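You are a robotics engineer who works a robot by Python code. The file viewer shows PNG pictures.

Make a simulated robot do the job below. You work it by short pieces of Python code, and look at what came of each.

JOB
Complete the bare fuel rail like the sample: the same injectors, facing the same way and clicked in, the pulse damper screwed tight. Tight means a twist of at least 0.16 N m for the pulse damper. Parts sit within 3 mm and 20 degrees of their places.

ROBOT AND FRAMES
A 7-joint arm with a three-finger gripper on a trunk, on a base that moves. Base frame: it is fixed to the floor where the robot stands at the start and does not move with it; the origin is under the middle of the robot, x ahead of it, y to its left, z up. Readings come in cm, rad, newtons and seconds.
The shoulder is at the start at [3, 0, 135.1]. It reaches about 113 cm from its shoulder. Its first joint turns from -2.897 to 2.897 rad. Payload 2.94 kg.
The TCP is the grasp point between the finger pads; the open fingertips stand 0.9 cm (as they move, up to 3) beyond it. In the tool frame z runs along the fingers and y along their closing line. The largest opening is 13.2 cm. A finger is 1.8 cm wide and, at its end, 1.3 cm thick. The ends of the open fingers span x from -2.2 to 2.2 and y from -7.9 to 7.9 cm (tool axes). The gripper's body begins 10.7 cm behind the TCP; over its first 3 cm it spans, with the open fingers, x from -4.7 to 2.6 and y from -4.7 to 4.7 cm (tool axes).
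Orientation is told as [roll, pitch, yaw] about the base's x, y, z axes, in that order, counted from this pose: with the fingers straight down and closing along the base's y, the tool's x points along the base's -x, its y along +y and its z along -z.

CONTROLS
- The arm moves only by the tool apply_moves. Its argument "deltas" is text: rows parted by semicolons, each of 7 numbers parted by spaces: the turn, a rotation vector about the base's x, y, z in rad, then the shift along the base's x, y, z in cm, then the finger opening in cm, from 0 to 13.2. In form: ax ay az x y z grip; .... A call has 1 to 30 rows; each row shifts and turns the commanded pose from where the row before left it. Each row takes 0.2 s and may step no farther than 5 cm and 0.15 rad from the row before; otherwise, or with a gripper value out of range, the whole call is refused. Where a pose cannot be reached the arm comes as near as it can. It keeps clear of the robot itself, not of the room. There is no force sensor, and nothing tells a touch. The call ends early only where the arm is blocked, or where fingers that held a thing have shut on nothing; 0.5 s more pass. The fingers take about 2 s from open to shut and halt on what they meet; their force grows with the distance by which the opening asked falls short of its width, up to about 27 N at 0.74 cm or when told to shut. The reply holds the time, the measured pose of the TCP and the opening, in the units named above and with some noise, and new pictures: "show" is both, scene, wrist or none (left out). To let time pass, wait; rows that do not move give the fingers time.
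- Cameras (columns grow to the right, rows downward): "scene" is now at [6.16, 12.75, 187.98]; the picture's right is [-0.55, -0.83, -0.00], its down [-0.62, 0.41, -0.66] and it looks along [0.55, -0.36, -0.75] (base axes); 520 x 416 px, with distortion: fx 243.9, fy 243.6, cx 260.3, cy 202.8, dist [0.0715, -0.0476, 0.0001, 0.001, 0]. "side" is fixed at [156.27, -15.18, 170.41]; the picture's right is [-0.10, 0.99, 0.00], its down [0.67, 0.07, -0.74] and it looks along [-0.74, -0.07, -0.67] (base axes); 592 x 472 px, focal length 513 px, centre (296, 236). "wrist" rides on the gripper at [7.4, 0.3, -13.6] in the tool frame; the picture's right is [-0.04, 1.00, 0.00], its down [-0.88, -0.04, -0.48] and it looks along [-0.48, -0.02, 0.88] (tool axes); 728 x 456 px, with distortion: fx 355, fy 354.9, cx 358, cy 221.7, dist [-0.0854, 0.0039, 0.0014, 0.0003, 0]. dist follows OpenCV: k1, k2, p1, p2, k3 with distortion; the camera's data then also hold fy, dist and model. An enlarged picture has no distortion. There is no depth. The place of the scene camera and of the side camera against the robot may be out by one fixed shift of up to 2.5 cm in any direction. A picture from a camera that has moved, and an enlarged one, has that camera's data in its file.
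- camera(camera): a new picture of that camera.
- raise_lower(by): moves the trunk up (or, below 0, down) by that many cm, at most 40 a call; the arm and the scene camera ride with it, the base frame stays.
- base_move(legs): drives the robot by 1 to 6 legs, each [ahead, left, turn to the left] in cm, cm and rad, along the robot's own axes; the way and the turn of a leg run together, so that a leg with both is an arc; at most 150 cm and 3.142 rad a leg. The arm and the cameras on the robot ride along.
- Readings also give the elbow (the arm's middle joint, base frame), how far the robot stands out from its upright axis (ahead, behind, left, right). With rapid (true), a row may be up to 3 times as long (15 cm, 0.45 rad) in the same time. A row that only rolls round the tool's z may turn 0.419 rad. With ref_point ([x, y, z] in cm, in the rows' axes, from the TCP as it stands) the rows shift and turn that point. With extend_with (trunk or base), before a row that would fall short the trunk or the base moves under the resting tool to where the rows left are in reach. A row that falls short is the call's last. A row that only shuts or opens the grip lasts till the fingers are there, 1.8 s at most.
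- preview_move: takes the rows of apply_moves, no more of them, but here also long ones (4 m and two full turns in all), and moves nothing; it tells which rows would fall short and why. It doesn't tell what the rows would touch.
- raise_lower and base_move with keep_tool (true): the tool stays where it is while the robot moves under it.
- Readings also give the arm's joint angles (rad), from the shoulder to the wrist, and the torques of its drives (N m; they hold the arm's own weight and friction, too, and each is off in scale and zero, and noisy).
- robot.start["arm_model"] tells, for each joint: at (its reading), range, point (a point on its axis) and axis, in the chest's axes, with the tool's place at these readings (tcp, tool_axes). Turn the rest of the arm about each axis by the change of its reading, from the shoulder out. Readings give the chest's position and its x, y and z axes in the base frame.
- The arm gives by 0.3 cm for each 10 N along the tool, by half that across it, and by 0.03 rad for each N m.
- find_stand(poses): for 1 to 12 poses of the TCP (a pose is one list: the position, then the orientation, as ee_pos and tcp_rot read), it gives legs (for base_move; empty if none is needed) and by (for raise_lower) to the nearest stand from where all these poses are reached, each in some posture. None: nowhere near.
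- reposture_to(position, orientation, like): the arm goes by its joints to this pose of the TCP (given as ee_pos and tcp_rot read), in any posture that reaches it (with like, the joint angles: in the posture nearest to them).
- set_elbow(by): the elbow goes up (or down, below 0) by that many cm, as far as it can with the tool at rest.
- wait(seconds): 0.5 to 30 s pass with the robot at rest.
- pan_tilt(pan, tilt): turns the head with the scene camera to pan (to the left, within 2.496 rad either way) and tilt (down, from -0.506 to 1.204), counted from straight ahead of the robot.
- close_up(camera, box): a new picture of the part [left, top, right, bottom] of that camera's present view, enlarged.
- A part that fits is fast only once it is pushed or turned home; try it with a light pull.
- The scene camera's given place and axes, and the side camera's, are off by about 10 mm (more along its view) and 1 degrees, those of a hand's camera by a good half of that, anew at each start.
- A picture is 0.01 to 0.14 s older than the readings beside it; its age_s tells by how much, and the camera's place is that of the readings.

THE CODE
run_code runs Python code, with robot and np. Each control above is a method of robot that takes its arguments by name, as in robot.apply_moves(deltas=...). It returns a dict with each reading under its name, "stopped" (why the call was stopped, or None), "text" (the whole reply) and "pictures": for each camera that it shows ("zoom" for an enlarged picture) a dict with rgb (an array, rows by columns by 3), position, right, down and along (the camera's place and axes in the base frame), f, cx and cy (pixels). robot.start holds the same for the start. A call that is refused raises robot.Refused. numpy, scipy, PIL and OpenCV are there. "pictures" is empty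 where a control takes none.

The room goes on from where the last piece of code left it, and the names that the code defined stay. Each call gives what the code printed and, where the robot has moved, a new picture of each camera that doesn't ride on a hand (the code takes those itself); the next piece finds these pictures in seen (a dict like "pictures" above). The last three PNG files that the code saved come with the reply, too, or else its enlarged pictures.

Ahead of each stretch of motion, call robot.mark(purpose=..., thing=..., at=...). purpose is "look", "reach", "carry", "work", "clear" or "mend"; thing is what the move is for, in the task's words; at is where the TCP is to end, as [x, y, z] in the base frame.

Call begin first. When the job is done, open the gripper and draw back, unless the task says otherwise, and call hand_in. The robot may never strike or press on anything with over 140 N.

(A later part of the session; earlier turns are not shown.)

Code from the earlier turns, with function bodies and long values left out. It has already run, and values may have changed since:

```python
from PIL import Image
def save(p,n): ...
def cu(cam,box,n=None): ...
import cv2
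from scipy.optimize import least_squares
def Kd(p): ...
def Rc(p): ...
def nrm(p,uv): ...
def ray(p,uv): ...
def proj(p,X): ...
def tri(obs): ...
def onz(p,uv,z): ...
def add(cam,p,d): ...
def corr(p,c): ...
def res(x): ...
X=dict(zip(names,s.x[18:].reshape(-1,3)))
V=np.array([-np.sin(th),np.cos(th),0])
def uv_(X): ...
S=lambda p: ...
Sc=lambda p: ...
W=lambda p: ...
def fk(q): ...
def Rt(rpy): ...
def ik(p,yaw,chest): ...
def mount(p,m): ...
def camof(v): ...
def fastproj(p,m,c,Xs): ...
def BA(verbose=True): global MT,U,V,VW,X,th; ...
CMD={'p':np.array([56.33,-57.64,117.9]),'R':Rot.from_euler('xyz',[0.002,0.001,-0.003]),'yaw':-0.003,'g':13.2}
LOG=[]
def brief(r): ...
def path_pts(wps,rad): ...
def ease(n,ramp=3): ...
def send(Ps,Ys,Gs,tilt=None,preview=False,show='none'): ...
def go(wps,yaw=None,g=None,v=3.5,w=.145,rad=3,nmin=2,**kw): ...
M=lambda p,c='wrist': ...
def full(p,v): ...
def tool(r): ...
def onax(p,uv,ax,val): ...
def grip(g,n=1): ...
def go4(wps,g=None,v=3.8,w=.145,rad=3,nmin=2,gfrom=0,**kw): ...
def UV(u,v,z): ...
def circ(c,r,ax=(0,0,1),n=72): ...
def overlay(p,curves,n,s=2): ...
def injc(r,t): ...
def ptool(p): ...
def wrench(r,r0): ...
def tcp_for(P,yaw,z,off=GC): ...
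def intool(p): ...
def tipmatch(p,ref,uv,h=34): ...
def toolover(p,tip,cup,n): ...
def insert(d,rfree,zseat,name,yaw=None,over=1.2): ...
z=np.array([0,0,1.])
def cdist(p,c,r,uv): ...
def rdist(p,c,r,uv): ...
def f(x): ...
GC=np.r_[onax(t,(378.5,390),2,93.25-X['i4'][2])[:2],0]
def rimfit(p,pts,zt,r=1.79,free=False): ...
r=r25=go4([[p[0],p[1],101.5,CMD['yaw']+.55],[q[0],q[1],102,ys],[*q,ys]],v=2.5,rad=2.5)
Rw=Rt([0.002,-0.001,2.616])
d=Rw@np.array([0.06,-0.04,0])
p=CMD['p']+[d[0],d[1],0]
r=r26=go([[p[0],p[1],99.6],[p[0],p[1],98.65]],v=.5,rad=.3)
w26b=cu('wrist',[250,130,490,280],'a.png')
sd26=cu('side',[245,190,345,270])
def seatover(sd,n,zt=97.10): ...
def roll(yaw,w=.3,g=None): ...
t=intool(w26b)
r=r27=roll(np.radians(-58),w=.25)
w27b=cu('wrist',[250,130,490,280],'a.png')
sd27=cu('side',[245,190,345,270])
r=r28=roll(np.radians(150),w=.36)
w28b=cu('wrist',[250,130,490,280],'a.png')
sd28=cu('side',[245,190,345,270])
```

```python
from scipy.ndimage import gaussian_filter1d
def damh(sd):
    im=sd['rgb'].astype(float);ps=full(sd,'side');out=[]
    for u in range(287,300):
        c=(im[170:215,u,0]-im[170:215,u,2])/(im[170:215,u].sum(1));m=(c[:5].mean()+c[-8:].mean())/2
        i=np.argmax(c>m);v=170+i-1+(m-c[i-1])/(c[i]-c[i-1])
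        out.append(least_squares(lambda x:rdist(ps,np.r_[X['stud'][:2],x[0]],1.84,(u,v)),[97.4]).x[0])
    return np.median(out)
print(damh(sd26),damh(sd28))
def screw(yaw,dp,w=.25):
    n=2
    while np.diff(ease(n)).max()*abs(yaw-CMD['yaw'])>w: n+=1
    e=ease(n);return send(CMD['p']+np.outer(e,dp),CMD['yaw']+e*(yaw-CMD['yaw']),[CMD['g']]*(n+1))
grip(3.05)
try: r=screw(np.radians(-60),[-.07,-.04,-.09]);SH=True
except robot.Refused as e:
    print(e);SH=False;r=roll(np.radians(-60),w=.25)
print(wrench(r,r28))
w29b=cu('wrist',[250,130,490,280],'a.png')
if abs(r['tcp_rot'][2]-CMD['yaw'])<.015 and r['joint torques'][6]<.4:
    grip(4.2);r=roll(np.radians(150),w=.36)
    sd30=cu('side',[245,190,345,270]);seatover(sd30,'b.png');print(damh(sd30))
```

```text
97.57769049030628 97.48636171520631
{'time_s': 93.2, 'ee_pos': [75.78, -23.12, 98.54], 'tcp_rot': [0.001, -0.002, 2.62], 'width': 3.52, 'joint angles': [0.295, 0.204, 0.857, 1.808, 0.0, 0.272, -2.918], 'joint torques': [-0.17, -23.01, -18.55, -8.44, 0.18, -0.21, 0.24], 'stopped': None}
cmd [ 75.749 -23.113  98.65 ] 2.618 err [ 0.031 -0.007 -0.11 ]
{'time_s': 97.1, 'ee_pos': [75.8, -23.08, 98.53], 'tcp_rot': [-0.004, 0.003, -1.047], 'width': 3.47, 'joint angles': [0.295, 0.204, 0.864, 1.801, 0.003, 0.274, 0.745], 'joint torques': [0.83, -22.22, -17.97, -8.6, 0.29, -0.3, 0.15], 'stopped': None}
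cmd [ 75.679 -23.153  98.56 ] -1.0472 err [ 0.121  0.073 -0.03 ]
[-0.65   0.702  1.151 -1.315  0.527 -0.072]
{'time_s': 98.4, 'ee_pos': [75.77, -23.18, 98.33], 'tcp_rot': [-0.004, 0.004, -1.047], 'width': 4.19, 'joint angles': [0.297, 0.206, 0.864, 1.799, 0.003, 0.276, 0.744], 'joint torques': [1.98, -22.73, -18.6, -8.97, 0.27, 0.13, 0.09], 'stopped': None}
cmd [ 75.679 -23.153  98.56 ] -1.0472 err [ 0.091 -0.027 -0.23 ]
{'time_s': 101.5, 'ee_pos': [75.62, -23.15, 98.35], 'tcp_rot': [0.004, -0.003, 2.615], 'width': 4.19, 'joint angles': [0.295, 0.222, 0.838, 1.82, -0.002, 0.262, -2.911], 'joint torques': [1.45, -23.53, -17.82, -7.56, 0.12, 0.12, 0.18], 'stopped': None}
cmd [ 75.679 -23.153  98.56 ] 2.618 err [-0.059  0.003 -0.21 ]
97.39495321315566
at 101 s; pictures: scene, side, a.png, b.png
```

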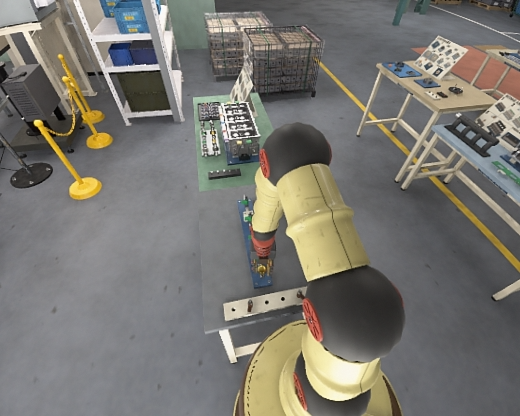

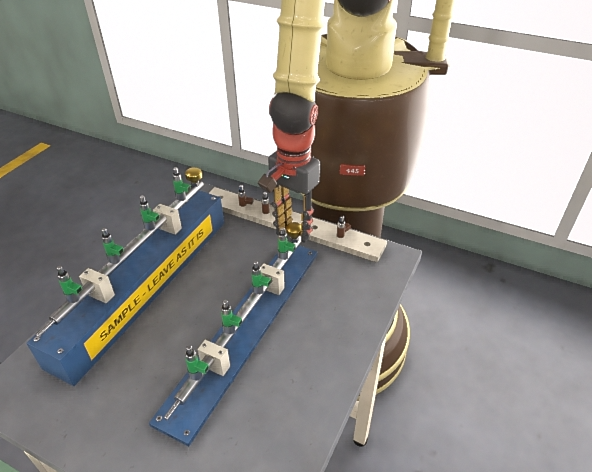

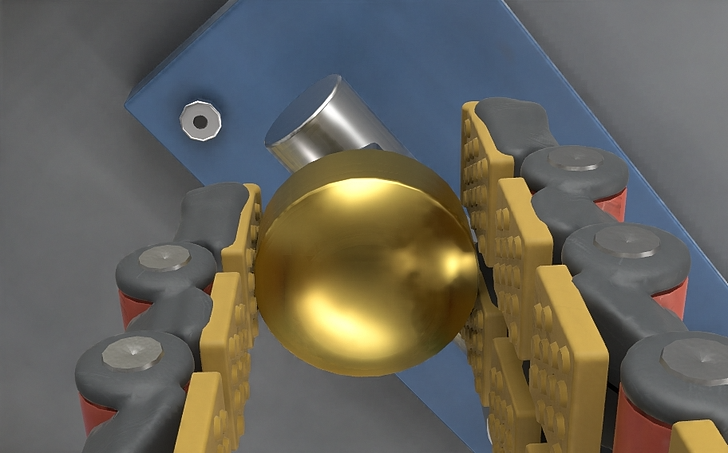

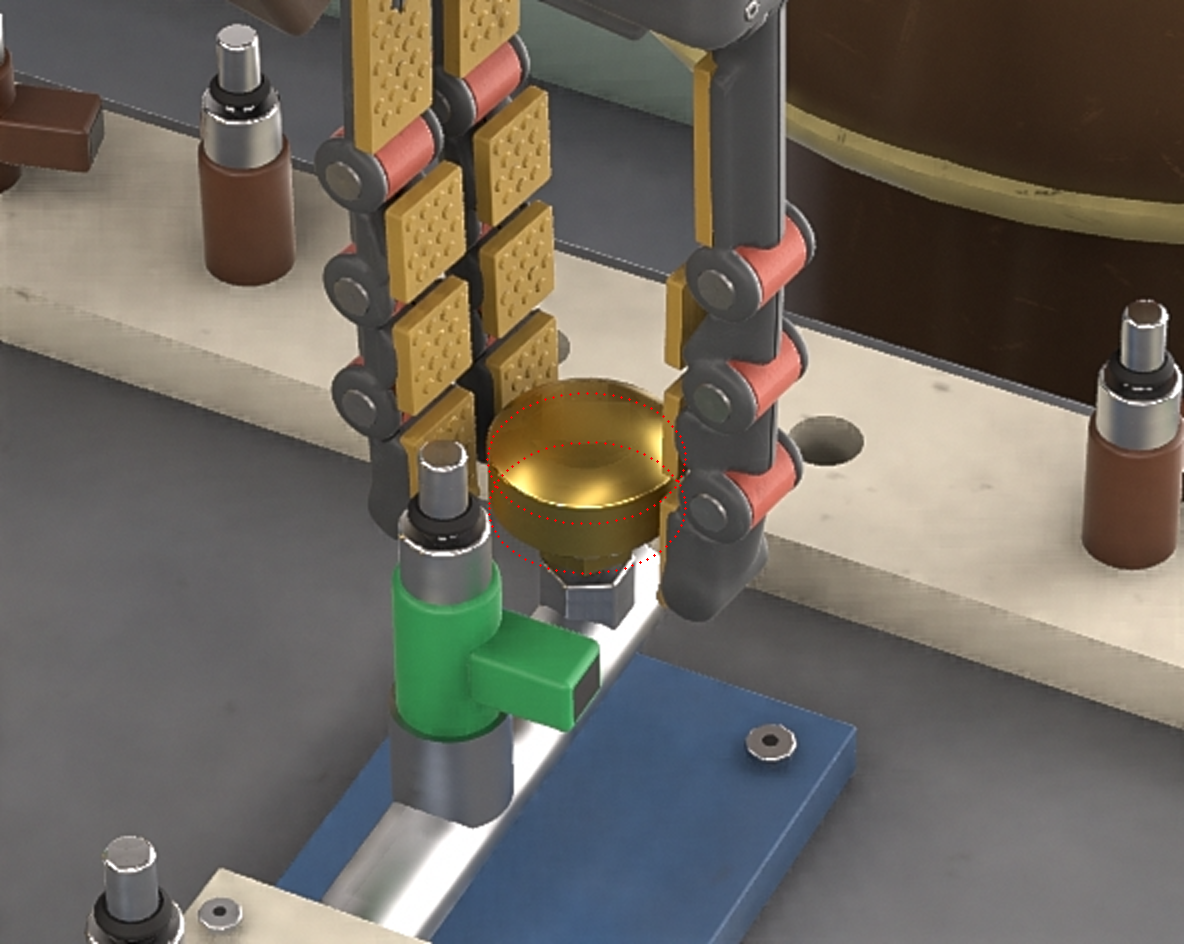

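```python
H=[damh(sd30)];TIGHT=False
for k in range(3):
    grip(3.05)
    r=screw(np.radians(-60),[0,0,-.06]);print('wrench',wrench(r,r28))
    wk=cu('wrist',[250,130,490,280],'a.png')
    if r['stopped'] or abs(r['tcp_rot'][2]-CMD['yaw'])>.015 or r['joint torques'][6]>.4: TIGHT=True;break
    grip(4.2);r=roll(np.radians(150),w=.36)
    sdk=cu('side',[245,190,345,270]);seatover(sdk,'b.png');H.append(damh(sdk));print('height',H)
    if r['stopped'] or H[-2]-H[-1]<.06: break
print(TIGHT,H)
```

```text
{'time_s': 102.5, 'ee_pos': [75.66, -23.15, 98.35], 'tcp_rot': [0.004, 0.004, 2.615], 'width': 3.47, 'joint angles': [0.293, 0.218, 0.841, 1.822, -0.012, 0.253, -2.901], 'joint torques': [2.08, -24.34, -18.08, -7.0, -0.04, 0.25, 0.12], 'stopped': None}
cmd [ 75.679 -23.153  98.56 ] 2.618 err [-0.019  0.003 -0.21 ]
{'time_s': 106.4, 'ee_pos': [75.76, -23.16, 98.18], 'tcp_rot': [0.004, 0.005, -1.048], 'width': 3.47, 'joint angles': [0.302, 0.218, 0.843, 1.82, 0.031, 0.257, 0.714], 'joint torques': [2.16, -24.79, -19.4, -7.01, 0.12, 0.15, 0.23], 'stopped': None}
cmd [ 75.679 -23.153  98.5  ] -1.0472 err [ 0.081 -0.007 -0.32 ]
wrench [ 5.897  1.855 -8.134 -0.897  1.582  0.009]
{'time_s': 107.2, 'ee_pos': [75.63, -23.23, 98.52], 'tcp_rot': [-0.002, 0.002, -1.053], 'width': 4.2, 'joint angles': [0.3, 0.218, 0.84, 1.82, 0.016, 0.262, 0.735], 'joint torques': [-0.08, -22.07, -17.59, -7.83, 0.02, -0.07, 0.18], 'stopped': None}
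cmd [ 75.679 -23.153  98.5  ] -1.0472 err [-0.049 -0.077  0.02 ]
{'time_s': 110.3, 'ee_pos': [75.74, -23.27, 98.46], 'tcp_rot': [0.003, -0.002, 2.615], 'width': 4.2, 'joint angles': [0.297, 0.234, 0.82, 1.831, -0.002, 0.258, -2.913], 'joint torques': [0.78, -23.97, -18.02, -7.72, 0.02, 0.12, 0.25], 'stopped': None}
cmd [ 75.679 -23.153  98.5  ] 2.618 err [ 0.061 -0.117 -0.04 ]
height [np.float64(97.39495321315566), np.float64(97.29649189330173)]
{'time_s': 111.3, 'ee_pos': [75.82, -23.13, 98.47], 'tcp_rot': [0.002, 0.004, 2.617], 'width': 3.51, 'joint angles': [0.295, 0.229, 0.822, 1.834, -0.007, 0.248, -2.908], 'joint torques': [1.41, -22.29, -16.82, -7.45, -0.02, 0.17, 0.15], 'stopped': None}
cmd [ 75.679 -23.153  98.5  ] 2.618 err [ 0.141  0.023 -0.03 ]
{'time_s': 115.2, 'ee_pos': [75.81, -23.05, 98.46], 'tcp_rot': [0.004, 0.005, -1.05], 'width': 3.51, 'joint angles': [0.302, 0.225, 0.831, 1.827, 0.031, 0.255, 0.716], 'joint torques': [2.07, -24.41, -18.2, -6.47, 0.11, 0.17, 0.15], 'stopped': None}
cmd [ 75.679 -23.153  98.44 ] -1.0472 err [0.131 0.103 0.02 ]
wrench [ 7.308  1.392 -7.045 -1.036  2.036 -0.07 ]
{'time_s': 116.2, 'ee_pos': [75.78, -23.1, 98.51], 'tcp_rot': [0.003, 0.007, -1.05], 'width': 4.21, 'joint angles': [0.302, 0.225, 0.829, 1.827, 0.03, 0.258, 0.717], 'joint torques': [0.3, -23.05, -16.9, -7.96, 0.08, 0.01, 0.21], 'stopped': None}
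cmd [ 75.679 -23.153  98.44 ] -1.0472 err [0.101 0.053 0.07 ]
{'time_s': 119.3, 'ee_pos': [75.77, -23.07, 98.48], 'tcp_rot': [-0.002, -0.002, 2.613], 'width': 4.21, 'joint angles': [0.298, 0.227, 0.826, 1.829, 0.009, 0.257, -2.922], 'joint torques': [1.14, -22.74, -17.3, -8.15, 0.14, 0.07, 0.15], 'stopped': None}
cmd [ 75.679 -23.153  98.44 ] 2.618 err [0.091 0.083 0.04 ]
height [np.float64(97.39495321315566), np.float64(97.29649189330173), np.float64(97.21588779404152)]
{'time_s': 120.6, 'ee_pos': [75.8, -23.09, 98.35], 'tcp_rot': [-0.002, -0.002, 2.611], 'width': 3.51, 'joint angles': [0.298, 0.227, 0.827, 1.829, 0.012, 0.257, -2.925], 'joint torques': [1.3, -23.67, -17.02, -7.27, -0.07, 0.28, 0.25], 'stopped': None}
cmd [ 75.679 -23.153  98.44 ] 2.618 err [ 0.121  0.063 -0.09 ]
{'time_s': 124.5, 'ee_pos': [75.76, -23.13, 98.3], 'tcp_rot': [0.001, 0.004, -1.052], 'width': 3.51, 'joint angles': [0.3, 0.23, 0.826, 1.829, 0.021, 0.253, 0.728], 'joint torques': [2.09, -22.98, -17.76, -7.86, 0.14, 0.15, 0.09], 'stopped': None}
cmd [ 75.679 -23.153  98.38 ] -1.0472 err [ 0.081  0.023 -0.08 ]
wrench [ 2.518  3.099 -1.984 -1.834  0.89  -0.142]
{'time_s': 125.5, 'ee_pos': [75.77, -23.06, 98.35], 'tcp_rot': [0.001, 0.006, -1.052], 'width': 4.19, 'joint angles': [0.3, 0.23, 0.826, 1.829, 0.019, 0.257, 0.73], 'joint torques': [0.56, -23.56, -17.95, -8.33, 0.14, 0.04, 0.19], 'stopped': None}
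cmd [ 75.679 -23.153  98.38 ] -1.0472 err [ 0.091  0.093 -0.03 ]
{'time_s': 128.5, 'ee_pos': [75.63, -23.15, 98.42], 'tcp_rot': [0.004, 0.003, 2.616], 'width': 4.19, 'joint angles': [0.295, 0.23, 0.819, 1.84, -0.012, 0.246, -2.902], 'joint torques': [0.72, -24.73, -16.94, -7.91, 0.08, 0.08, 0.24], 'stopped': None}
cmd [ 75.679 -23.153  98.38 ] 2.618 err [-0.049  0.003  0.04 ]
height [np.float64(97.39495321315566), np.float64(97.29649189330173), np.float64(97.21588779404152), np.float64(97.12702201102475)]
False [np.float64(97.39495321315566), np.float64(97.29649189330173), np.float64(97.21588779404152), np.float64(97.12702201102475)]
at 129 s; pictures: scene, side, a.png, b.png
```

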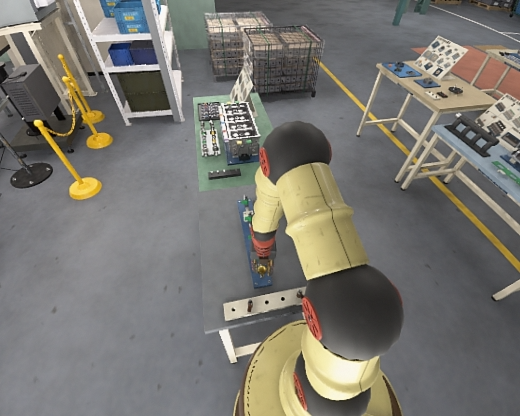

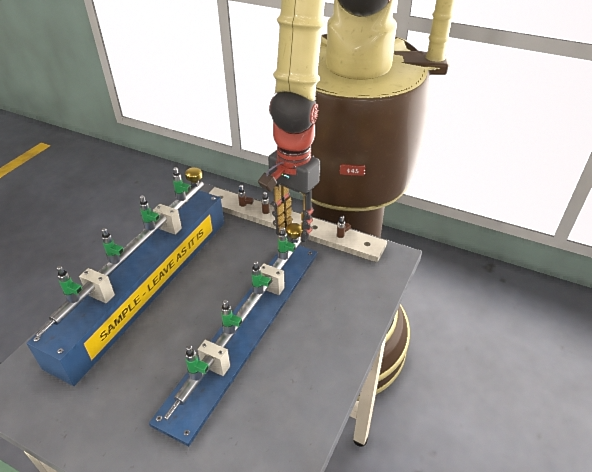

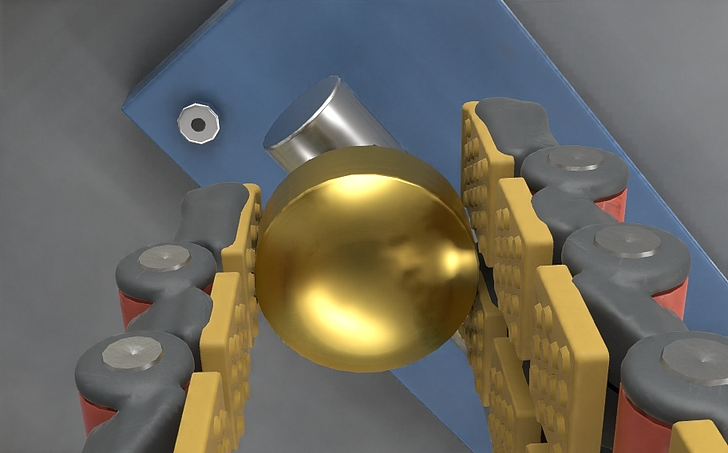

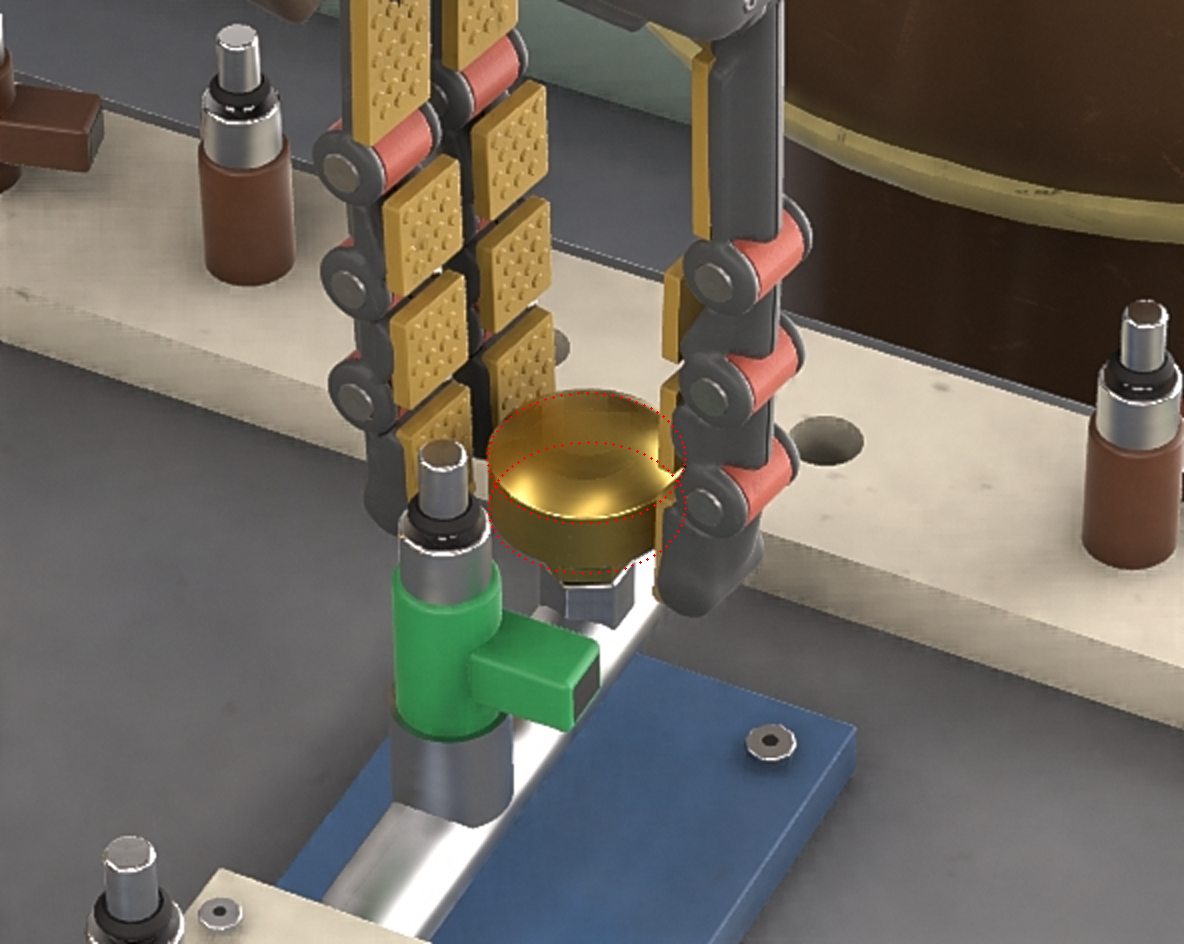

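```python
grip(3.05)
for ya in (50,10,-25,-60):
    r=screw(np.radians(ya),[0,0,-.015],w=.2)
    print(ya,'j7 torque',r['joint torques'][6],'lag',r['tcp_rot'][2]-CMD['yaw'])
    if r['stopped'] or r['joint torques'][6]>.45: break
wk=cu('wrist',[250,130,490,280],'a.png');sdk=cu('side',[245,190,345,270]);seatover(sdk,'b.png')
free=[l[1]['joint torques'][6] for l in LOG[:-4]];print(np.mean(free),np.std(free))
```

```text
{'time_s': 130.0, 'ee_pos': [75.64, -23.12, 98.38], 'tcp_rot': [0.001, 0.004, 2.612], 'width': 3.52, 'joint angles': [0.295, 0.232, 0.819, 1.838, -0.005, 0.246, -2.906], 'joint torques': [2.04, -23.98, -17.45, -7.18, 0.04, 0.15, 0.18], 'stopped': None}
cmd [ 75.679 -23.153  98.38 ] 2.618 err [-0.039  0.033  0.   ]
{'time_s': 132.8, 'ee_pos': [75.69, -23.14, 98.34], 'tcp_rot': [0.002, 0.001, 0.865], 'width': 3.52, 'joint angles': [0.297, 0.229, 0.827, 1.827, 0.003, 0.257, -1.166], 'joint torques': [1.82, -23.17, -16.67, -7.87, 0.18, 0.54, 0.26], 'stopped': None}
cmd [ 75.679 -23.153  98.365] 0.8727 err [ 0.011  0.013 -0.025]
50 j7 torque 0.26 lag -0.007664625997164665
{'time_s': 134.3, 'ee_pos': [75.8, -23.17, 98.34], 'tcp_rot': [0.004, 0.002, 0.171], 'width': 3.52, 'joint angles': [0.298, 0.23, 0.827, 1.827, 0.012, 0.257, -0.483], 'joint torques': [1.6, -23.42, -17.96, -7.46, 0.2, 0.32, 0.14], 'stopped': None}
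cmd [ 75.679 -23.153  98.35 ] 0.1745 err [ 0.121 -0.017 -0.01 ]
10 j7 torque 0.14 lag -0.0035329251994329625
{'time_s': 135.8, 'ee_pos': [75.79, -23.19, 98.33], 'tcp_rot': [0.004, 0.002, -0.439], 'width': 3.52, 'joint angles': [0.3, 0.23, 0.826, 1.831, 0.019, 0.253, 0.12], 'joint torques': [1.49, -24.3, -18.05, -7.51, 0.1, 0.41, 0.25], 'stopped': None}
cmd [ 75.679 -23.153  98.335] -0.4363 err [ 0.111 -0.037 -0.005]
-25 j7 torque 0.25 lag -0.0026676870014176735
{'time_s': 137.4, 'ee_pos': [75.77, -23.19, 98.31], 'tcp_rot': [0.003, 0.002, -1.056], 'width': 3.52, 'joint angles': [0.3, 0.232, 0.82, 1.834, 0.023, 0.248, 0.73], 'joint torques': [1.8, -24.49, -18.8, -7.63, 0.04, 0.28, 0.34], 'stopped': None}
cmd [ 75.679 -23.153  98.32 ] -1.0472 err [ 0.091 -0.037 -0.01 ]
-60 j7 torque 0.34 lag -0.008802448803402418
0.18724137931034482 0.06997026716936755
at 137 s; pictures: scene, side, a.png, b.png
```

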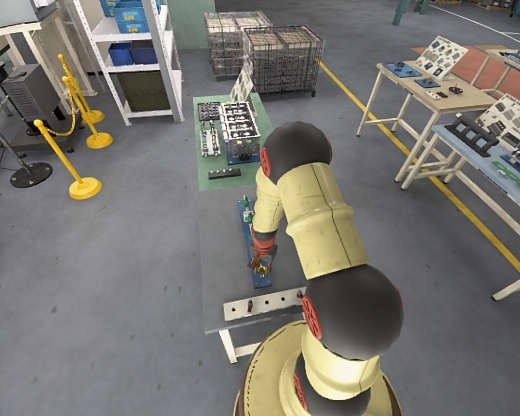

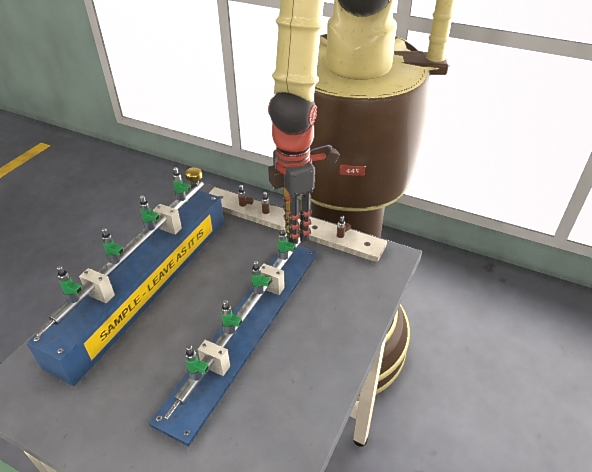

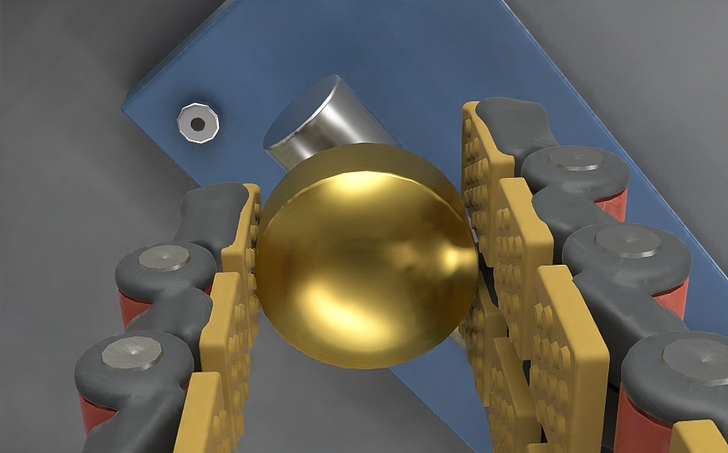

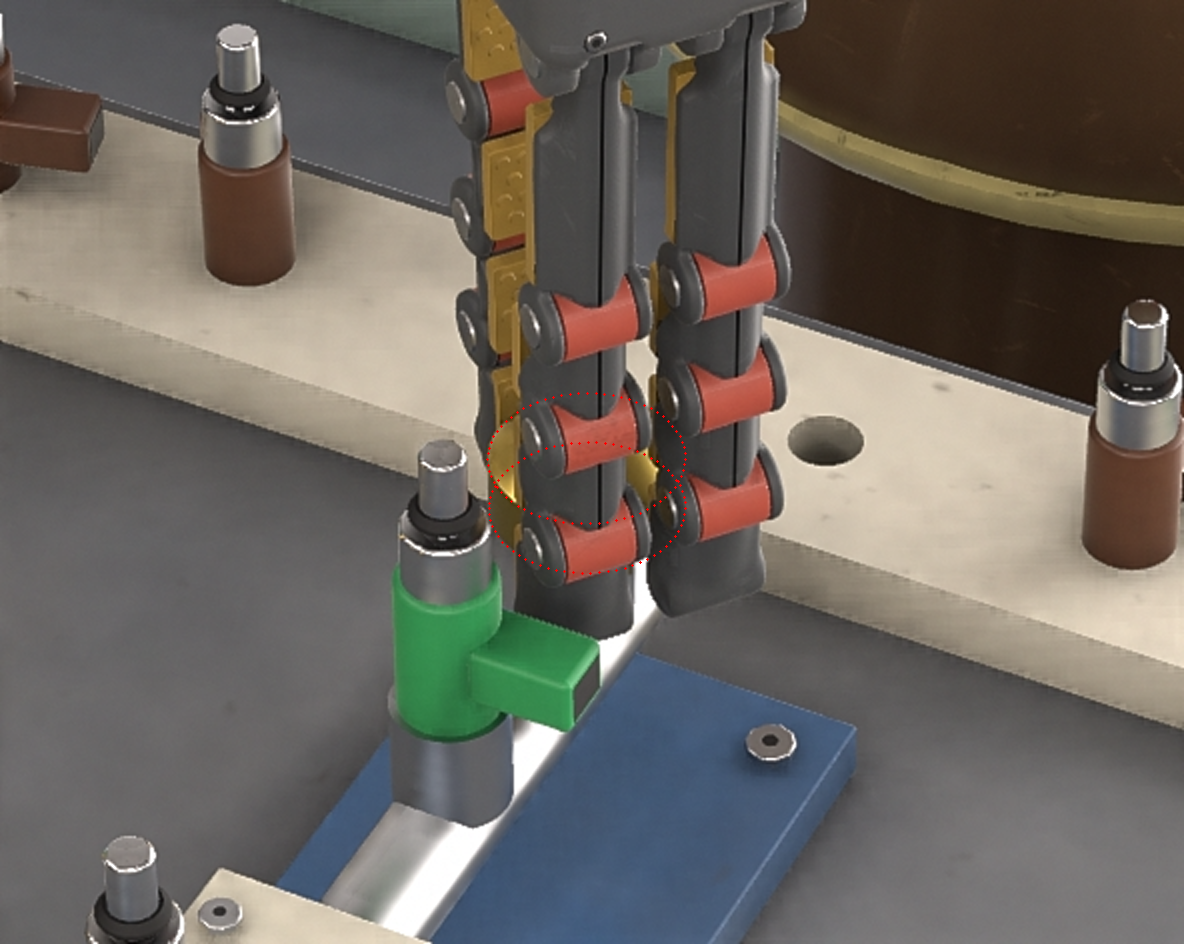

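```python
def tq(n=4):
    a=[robot.wait(seconds=.5)['joint torques'][6] for i in range(n)];print(a,np.mean(a)-.187);return np.mean(a)-.187
tq(3)
```

```text
[0.18, 0.13, 0.2] -0.016999999999999987
at 139 s; pictures: scene, side
```

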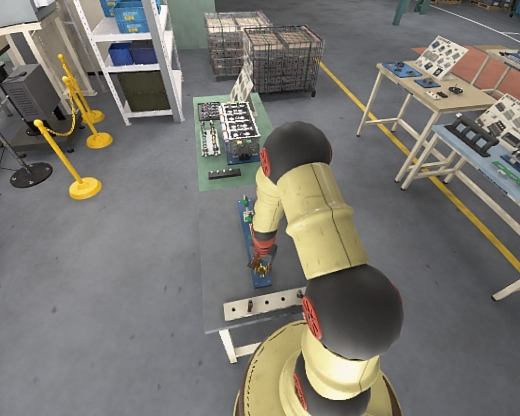

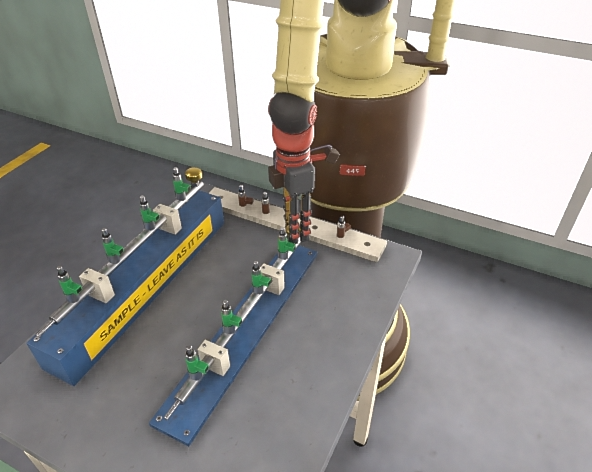

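```python
grip(4.2);r=roll(np.radians(150),w=.36)
sdk=cu('side',[245,190,345,270]);seatover(sdk,'b.png');H.append(damh(sdk));print('height',np.array(H))
```

```text
{'time_s': 139.6, 'ee_pos': [75.73, -23.26, 98.43], 'tcp_rot': [0.001, 0.004, -1.056], 'width': 4.22, 'joint angles': [0.302, 0.232, 0.819, 1.834, 0.021, 0.255, 0.731], 'joint torques': [0.6, -22.93, -17.11, -7.88, 0.06, 0.11, 0.24], 'stopped': None}
cmd [ 75.679 -23.153  98.32 ] -1.0472 err [ 0.051 -0.107  0.11 ]
{'time_s': 142.6, 'ee_pos': [75.76, -23.21, 98.4], 'tcp_rot': [0.003, 0.0, 2.611], 'width': 4.22, 'joint angles': [0.297, 0.236, 0.813, 1.84, -0.007, 0.251, -2.904], 'joint torques': [1.79, -23.66, -18.03, -7.37, 0.16, 0.15, 0.22], 'stopped': None}
cmd [ 75.679 -23.153  98.32 ] 2.618 err [ 0.081 -0.057  0.08 ]
height [97.395 97.296 97.216 97.127 97.048]
at 143 s; pictures: scene, side, b.png
```

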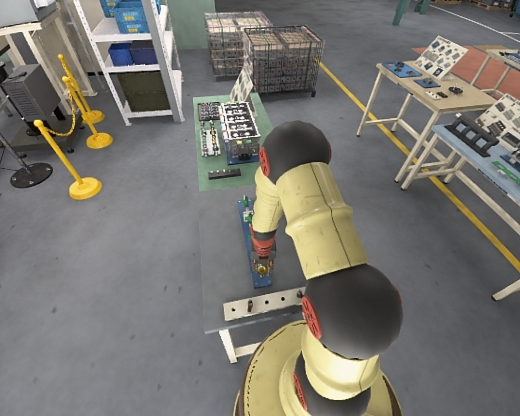

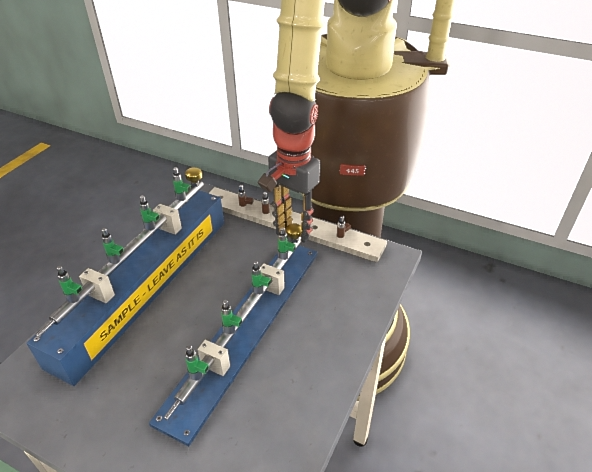

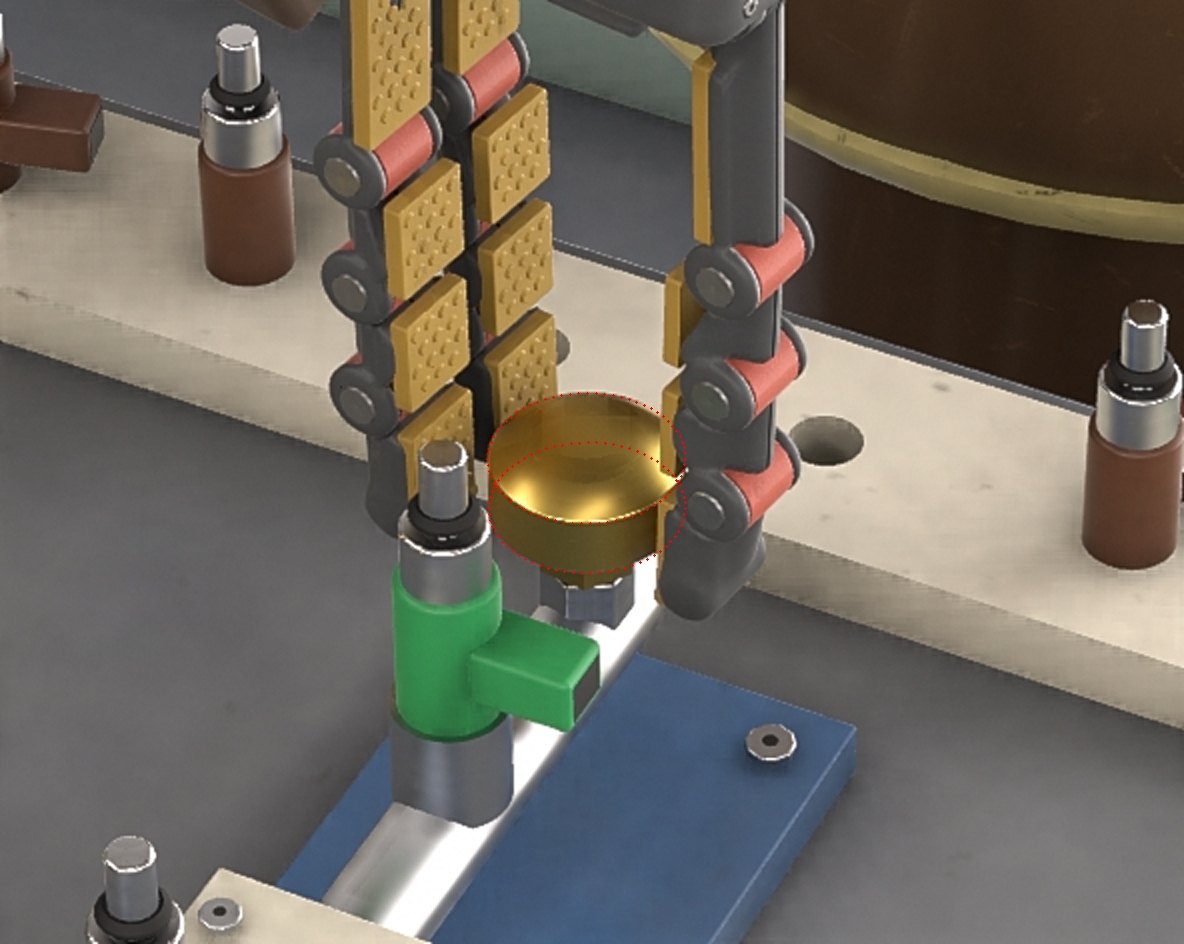

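```python
grip(2.95);crops=[sdk['rgb'][180:330,220:370]]
for ya in (120,90,55,20,-20,-60):
    r=screw(np.radians(ya),[0,0,-.01],w=.18)
    print(ya,'j7 torque',r['joint torques'][6],'lag',r['tcp_rot'][2]-CMD['yaw'])
    sdk=cu('side',[245,190,345,270]);crops.append(sdk['rgb'][180:330,220:370])
    if r['stopped'] or r['joint torques'][6]>.42: break
wk=cu('wrist',[250,130,490,280],'a.png')
Image.fromarray(cv2.resize(np.hstack(crops),None,fx=2,fy=2,interpolation=cv2.INTER_CUBIC)).save('b.png')
```

```text
{'time_s': 143.9, 'ee_pos': [75.74, -23.14, 98.35], 'tcp_rot': [0.001, -0.002, 2.612], 'width': 3.54, 'joint angles': [0.295, 0.237, 0.813, 1.838, -0.003, 0.251, -2.908], 'joint torques': [1.44, -23.84, -16.95, -7.25, 0.08, 0.24, 0.16], 'stopped': None}
cmd [ 75.679 -23.153  98.32 ] 2.618 err [0.061 0.013 0.03 ]
{'time_s': 145.5, 'ee_pos': [75.75, -23.15, 98.34], 'tcp_rot': [0.003, -0.001, 2.086], 'width': 3.54, 'joint angles': [0.297, 0.236, 0.815, 1.836, 0.0, 0.255, -2.386], 'joint torques': [2.17, -23.08, -17.57, -6.95, 0.13, 0.35, 0.26], 'stopped': None}
cmd [ 75.679 -23.153  98.31 ] 2.0944 err [0.071 0.003 0.03 ]
120 j7 torque 0.26 lag -0.008395102393195408
{'time_s': 146.9, 'ee_pos': [75.75, -23.16, 98.33], 'tcp_rot': [0.004, -0.001, 1.565], 'width': 3.54, 'joint angles': [0.298, 0.237, 0.815, 1.834, 0.009, 0.257, -1.876], 'joint torques': [1.89, -23.1, -17.59, -6.93, 0.11, 0.5, 0.11], 'stopped': None}
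cmd [ 75.679 -23.153  98.3  ] 1.5708 err [ 0.071 -0.007  0.03 ]
90 j7 torque 0.11 lag -0.005796326794896611
{'time_s': 148.4, 'ee_pos': [75.74, -23.16, 98.31], 'tcp_rot': [0.004, 0.0, 0.951], 'width': 3.54, 'joint angles': [0.298, 0.236, 0.817, 1.834, 0.007, 0.253, -1.258], 'joint torques': [1.98, -24.15, -17.04, -7.14, 0.19, 0.24, 0.09], 'stopped': None}
cmd [ 75.679 -23.153  98.29 ] 0.9599 err [ 0.061 -0.007  0.02 ]
55 j7 torque 0.09 lag -0.008931088596881298
{'time_s': 149.8, 'ee_pos': [75.73, -23.17, 98.3], 'tcp_rot': [0.004, 0.0, 0.343], 'width': 3.54, 'joint angles': [0.3, 0.236, 0.817, 1.836, 0.016, 0.251, -0.661], 'joint torques': [1.46, -24.65, -18.01, -7.89, -0.02, 0.33, 0.19], 'stopped': None}
cmd [ 75.679 -23.153  98.28 ] 0.3491 err [ 0.051 -0.017  0.02 ]
20 j7 torque 0.19 lag -0.006065850398865924
{'time_s': 151.5, 'ee_pos': [75.75, -23.12, 98.33], 'tcp_rot': [0.003, 0.0, -0.349], 'width': 3.54, 'joint angles': [0.3, 0.237, 0.813, 1.84, 0.021, 0.248, 0.024], 'joint torques': [1.18, -23.08, -17.39, -8.11, 0.2, 0.35, 0.42], 'stopped': None}
cmd [ 75.679 -23.153  98.27 ] -0.3491 err [0.071 0.033 0.06 ]
-20 j7 torque 0.42 lag 6.585039886597421e-05
{'time_s': 153.2, 'ee_pos': [75.73, -23.07, 98.46], 'tcp_rot': [0.003, 0.006, -1.042], 'width': 3.48, 'joint angles': [0.302, 0.229, 0.826, 1.831, 0.03, 0.253, 0.709], 'joint torques': [1.69, -23.62, -18.59, -7.92, 0.33, 0.24, 0.55], 'stopped': None}
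cmd [ 75.679 -23.153  98.26 ] -1.0472 err [0.051 0.083 0.2  ]
-60 j7 torque 0.55 lag 0.005197551196597594
at 153 s; pictures: scene, side, a.png
```

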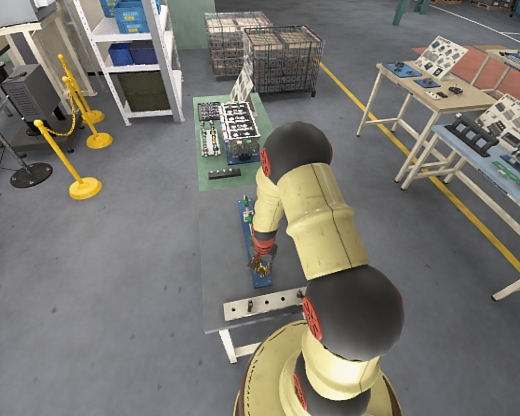

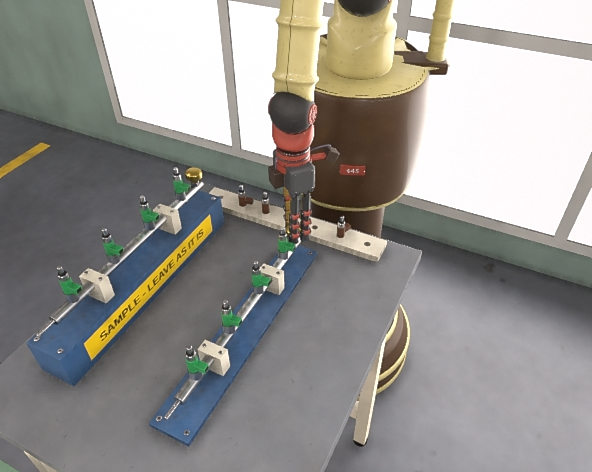

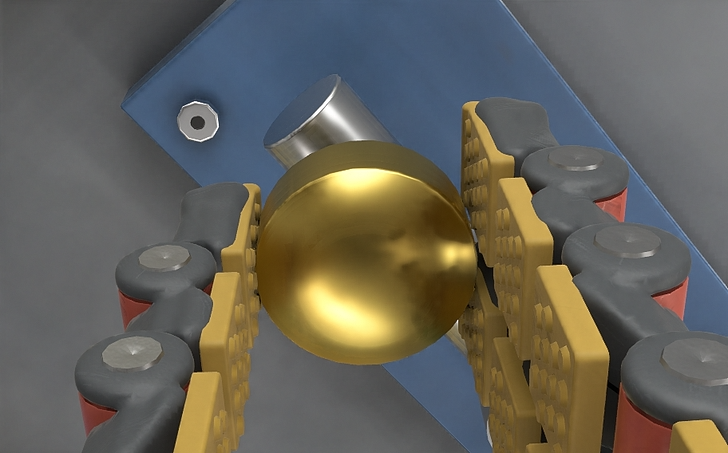

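```python
tq(4)
Image.fromarray(cv2.resize(np.vstack([np.hstack(crops[:4]),np.hstack(crops[3:7])]),None,fx=2,fy=2,interpolation=cv2.INTER_CUBIC)).save('b.png')
```

```text
[0.4, 0.31, 0.4, 0.48] 0.21049999999999996
at 155 s; pictures: scene, side, b.png
```

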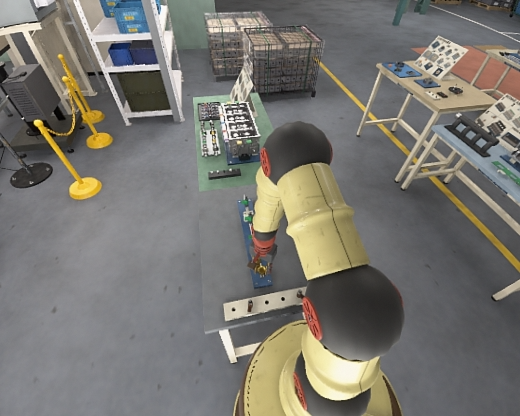

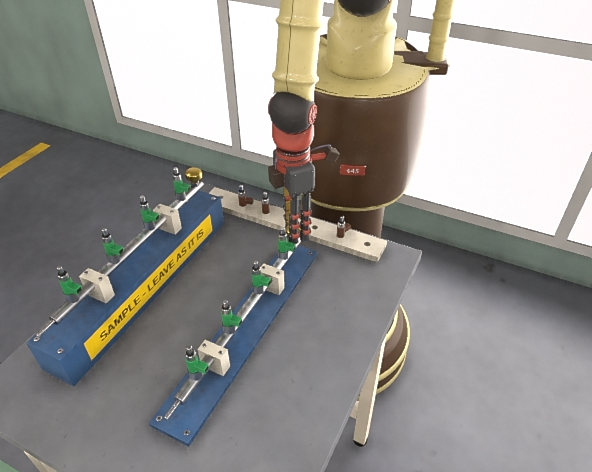

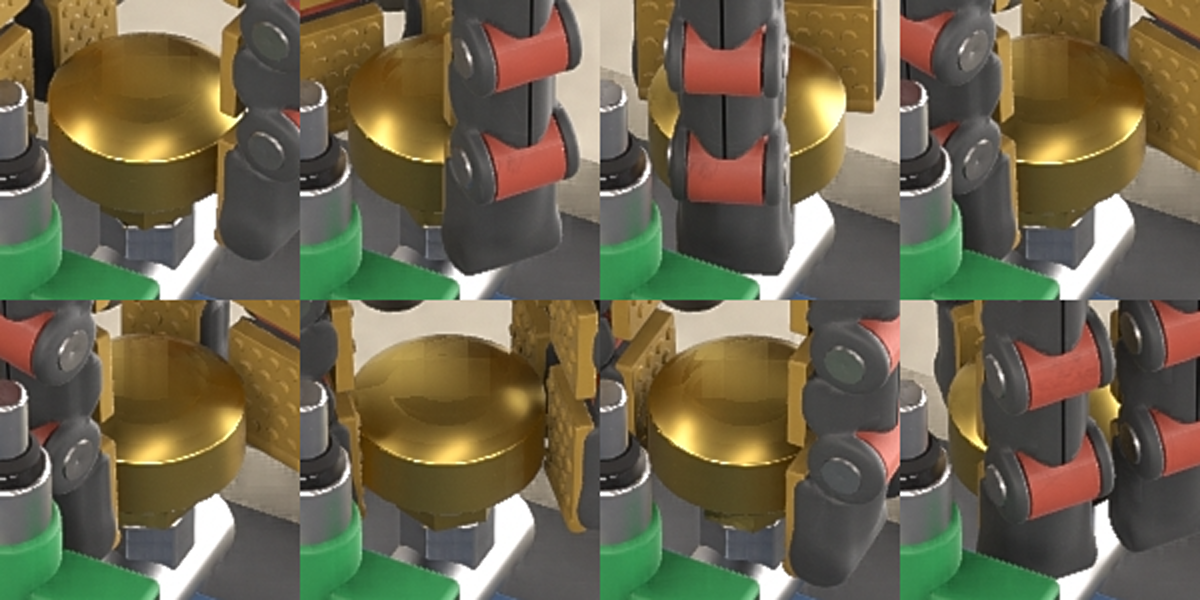

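```python
grip(2.6)
r=screw(np.radians(-68),[0,0,0],w=.06)
print('j7 torque',r['joint torques'][6],'lag',r['tcp_rot'][2]-CMD['yaw'])
tq(4)
wk=cu('wrist',[250,130,490,280],'a.png');sdk=cu('side',[245,190,345,270],'b.png');sck=cu('scene',[235,245,290,289],'c.png')
```

```text
{'time_s': 155.9, 'ee_pos': [75.73, -23.07, 98.46], 'tcp_rot': [0.004, 0.003, -1.049], 'width': 3.48, 'joint angles': [0.302, 0.229, 0.826, 1.831, 0.03, 0.253, 0.712], 'joint torques': [1.29, -23.32, -16.81, -7.75, 0.1, 0.36, 0.4], 'stopped': None}
cmd [ 75.679 -23.153  98.26 ] -1.0472 err [0.051 0.083 0.2  ]
{'time_s': 157.0, 'ee_pos': [75.72, -23.05, 98.47], 'tcp_rot': [0.001, 0.003, -1.183], 'width': 3.53, 'joint angles': [0.3, 0.23, 0.822, 1.834, 0.023, 0.253, 0.859], 'joint torques': [1.67, -24.17, -17.24, -7.75, 0.18, 0.38, 0.53], 'stopped': None}
cmd [ 75.679 -23.153  98.26 ] -1.1868 err [0.041 0.103 0.21 ]
j7 torque 0.53 lag 0.003823891356144138
[0.53, 0.59, 0.6, 0.46] 0.35800000000000004
at 159 s; pictures: scene, side, a.png, b.png, c.png
```

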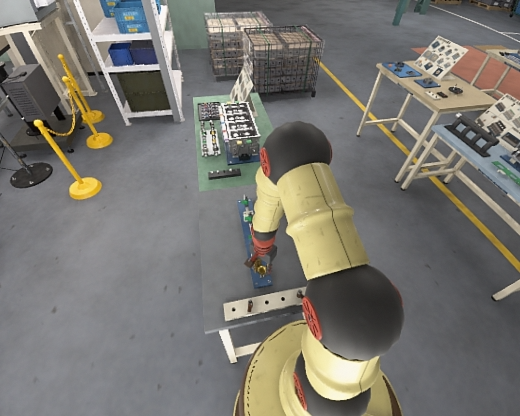

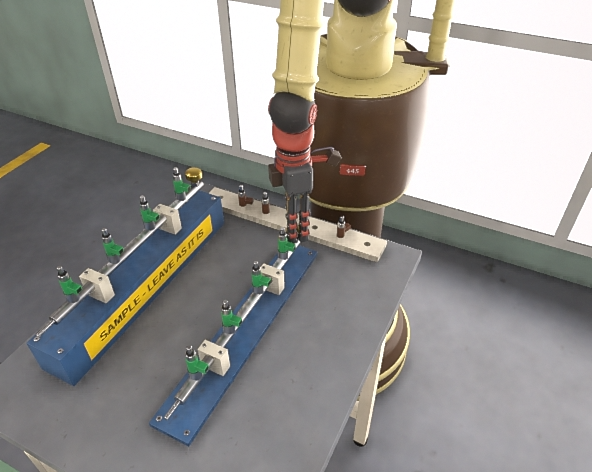

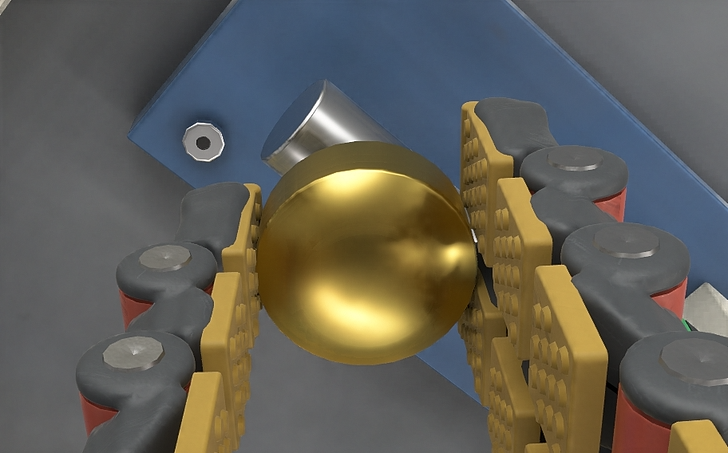

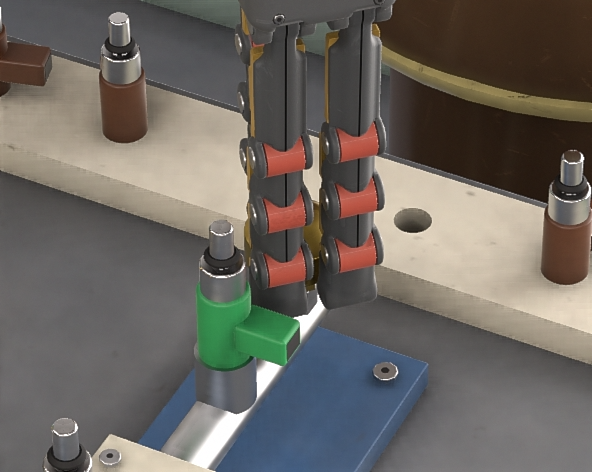

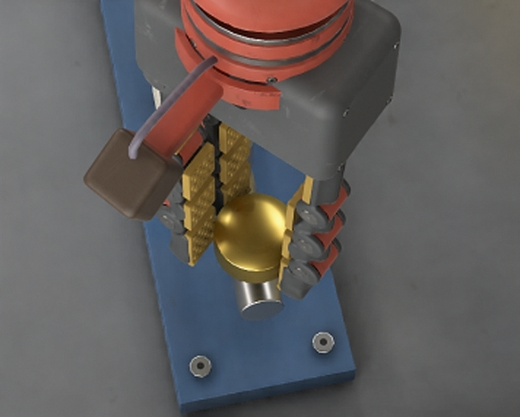

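```python
p=CMD['p'];y=CMD['yaw']
robot.mark(purpose='clear',thing='pulse damper',at=[p[0],p[1],118])
grip(4.1)
r=go4([[p[0],p[1],118,y]],v=3.0,g=13.2,gfrom=15)
wf=robot.camera(camera='wrist')['pictures']['wrist'];save(wf,'a.png')
sf=cu('side',[20,140,400,444],'b.png')
sg=cu('side',[160,205,385,385])
# the sample's parts, shifted onto the finished rail
off=X['b1']-X['sb'];cs=[]
for k in ['s1','s2','s3','s4']:
    T=X[k]+off;cs+=[circ(T,.4,n=20),np.array([T+V*s-z*(4.25+(2.6-s)*.27) for s in np.linspace(1,2.6,6)])]
cs.append(circ(np.r_[X['stud'][:2],97.1],1.79,n=40))
overlay(full(sg,'side'),cs,'c.png')
print(damh(cu('side',[245,190,345,270])))
```

```text
{'time_s': 159.8, 'ee_pos': [75.64, -23.14, 98.5], 'tcp_rot': [0.0, 0.007, -1.192], 'width': 4.08, 'joint angles': [0.3, 0.229, 0.822, 1.833, 0.019, 0.257, 0.869], 'joint torques': [1.39, -23.27, -18.55, -8.3, 0.16, 0.08, 0.2], 'stopped': None}
cmd [ 75.679 -23.153  98.26 ] -1.1868 err [-0.039  0.013  0.24 ]
{'time_s': 162.5, 'ee_pos': [75.64, -23.25, 118.34], 'tcp_rot': [-0.004, 0.001, -1.191], 'width': 13.2, 'joint angles': [0.297, -0.094, 0.592, 1.972, -0.002, 0.67, 0.892], 'joint torques': [1.52, -18.99, -18.61, -12.84, 0.24, -0.03, 0.21], 'stopped': None}
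cmd [ 75.679 -23.153 118.   ] -1.1868 err [-0.039 -0.097  0.34 ]
96.9790742530866
at 163 s; pictures: scene, side, a.png, b.png, c.png
```

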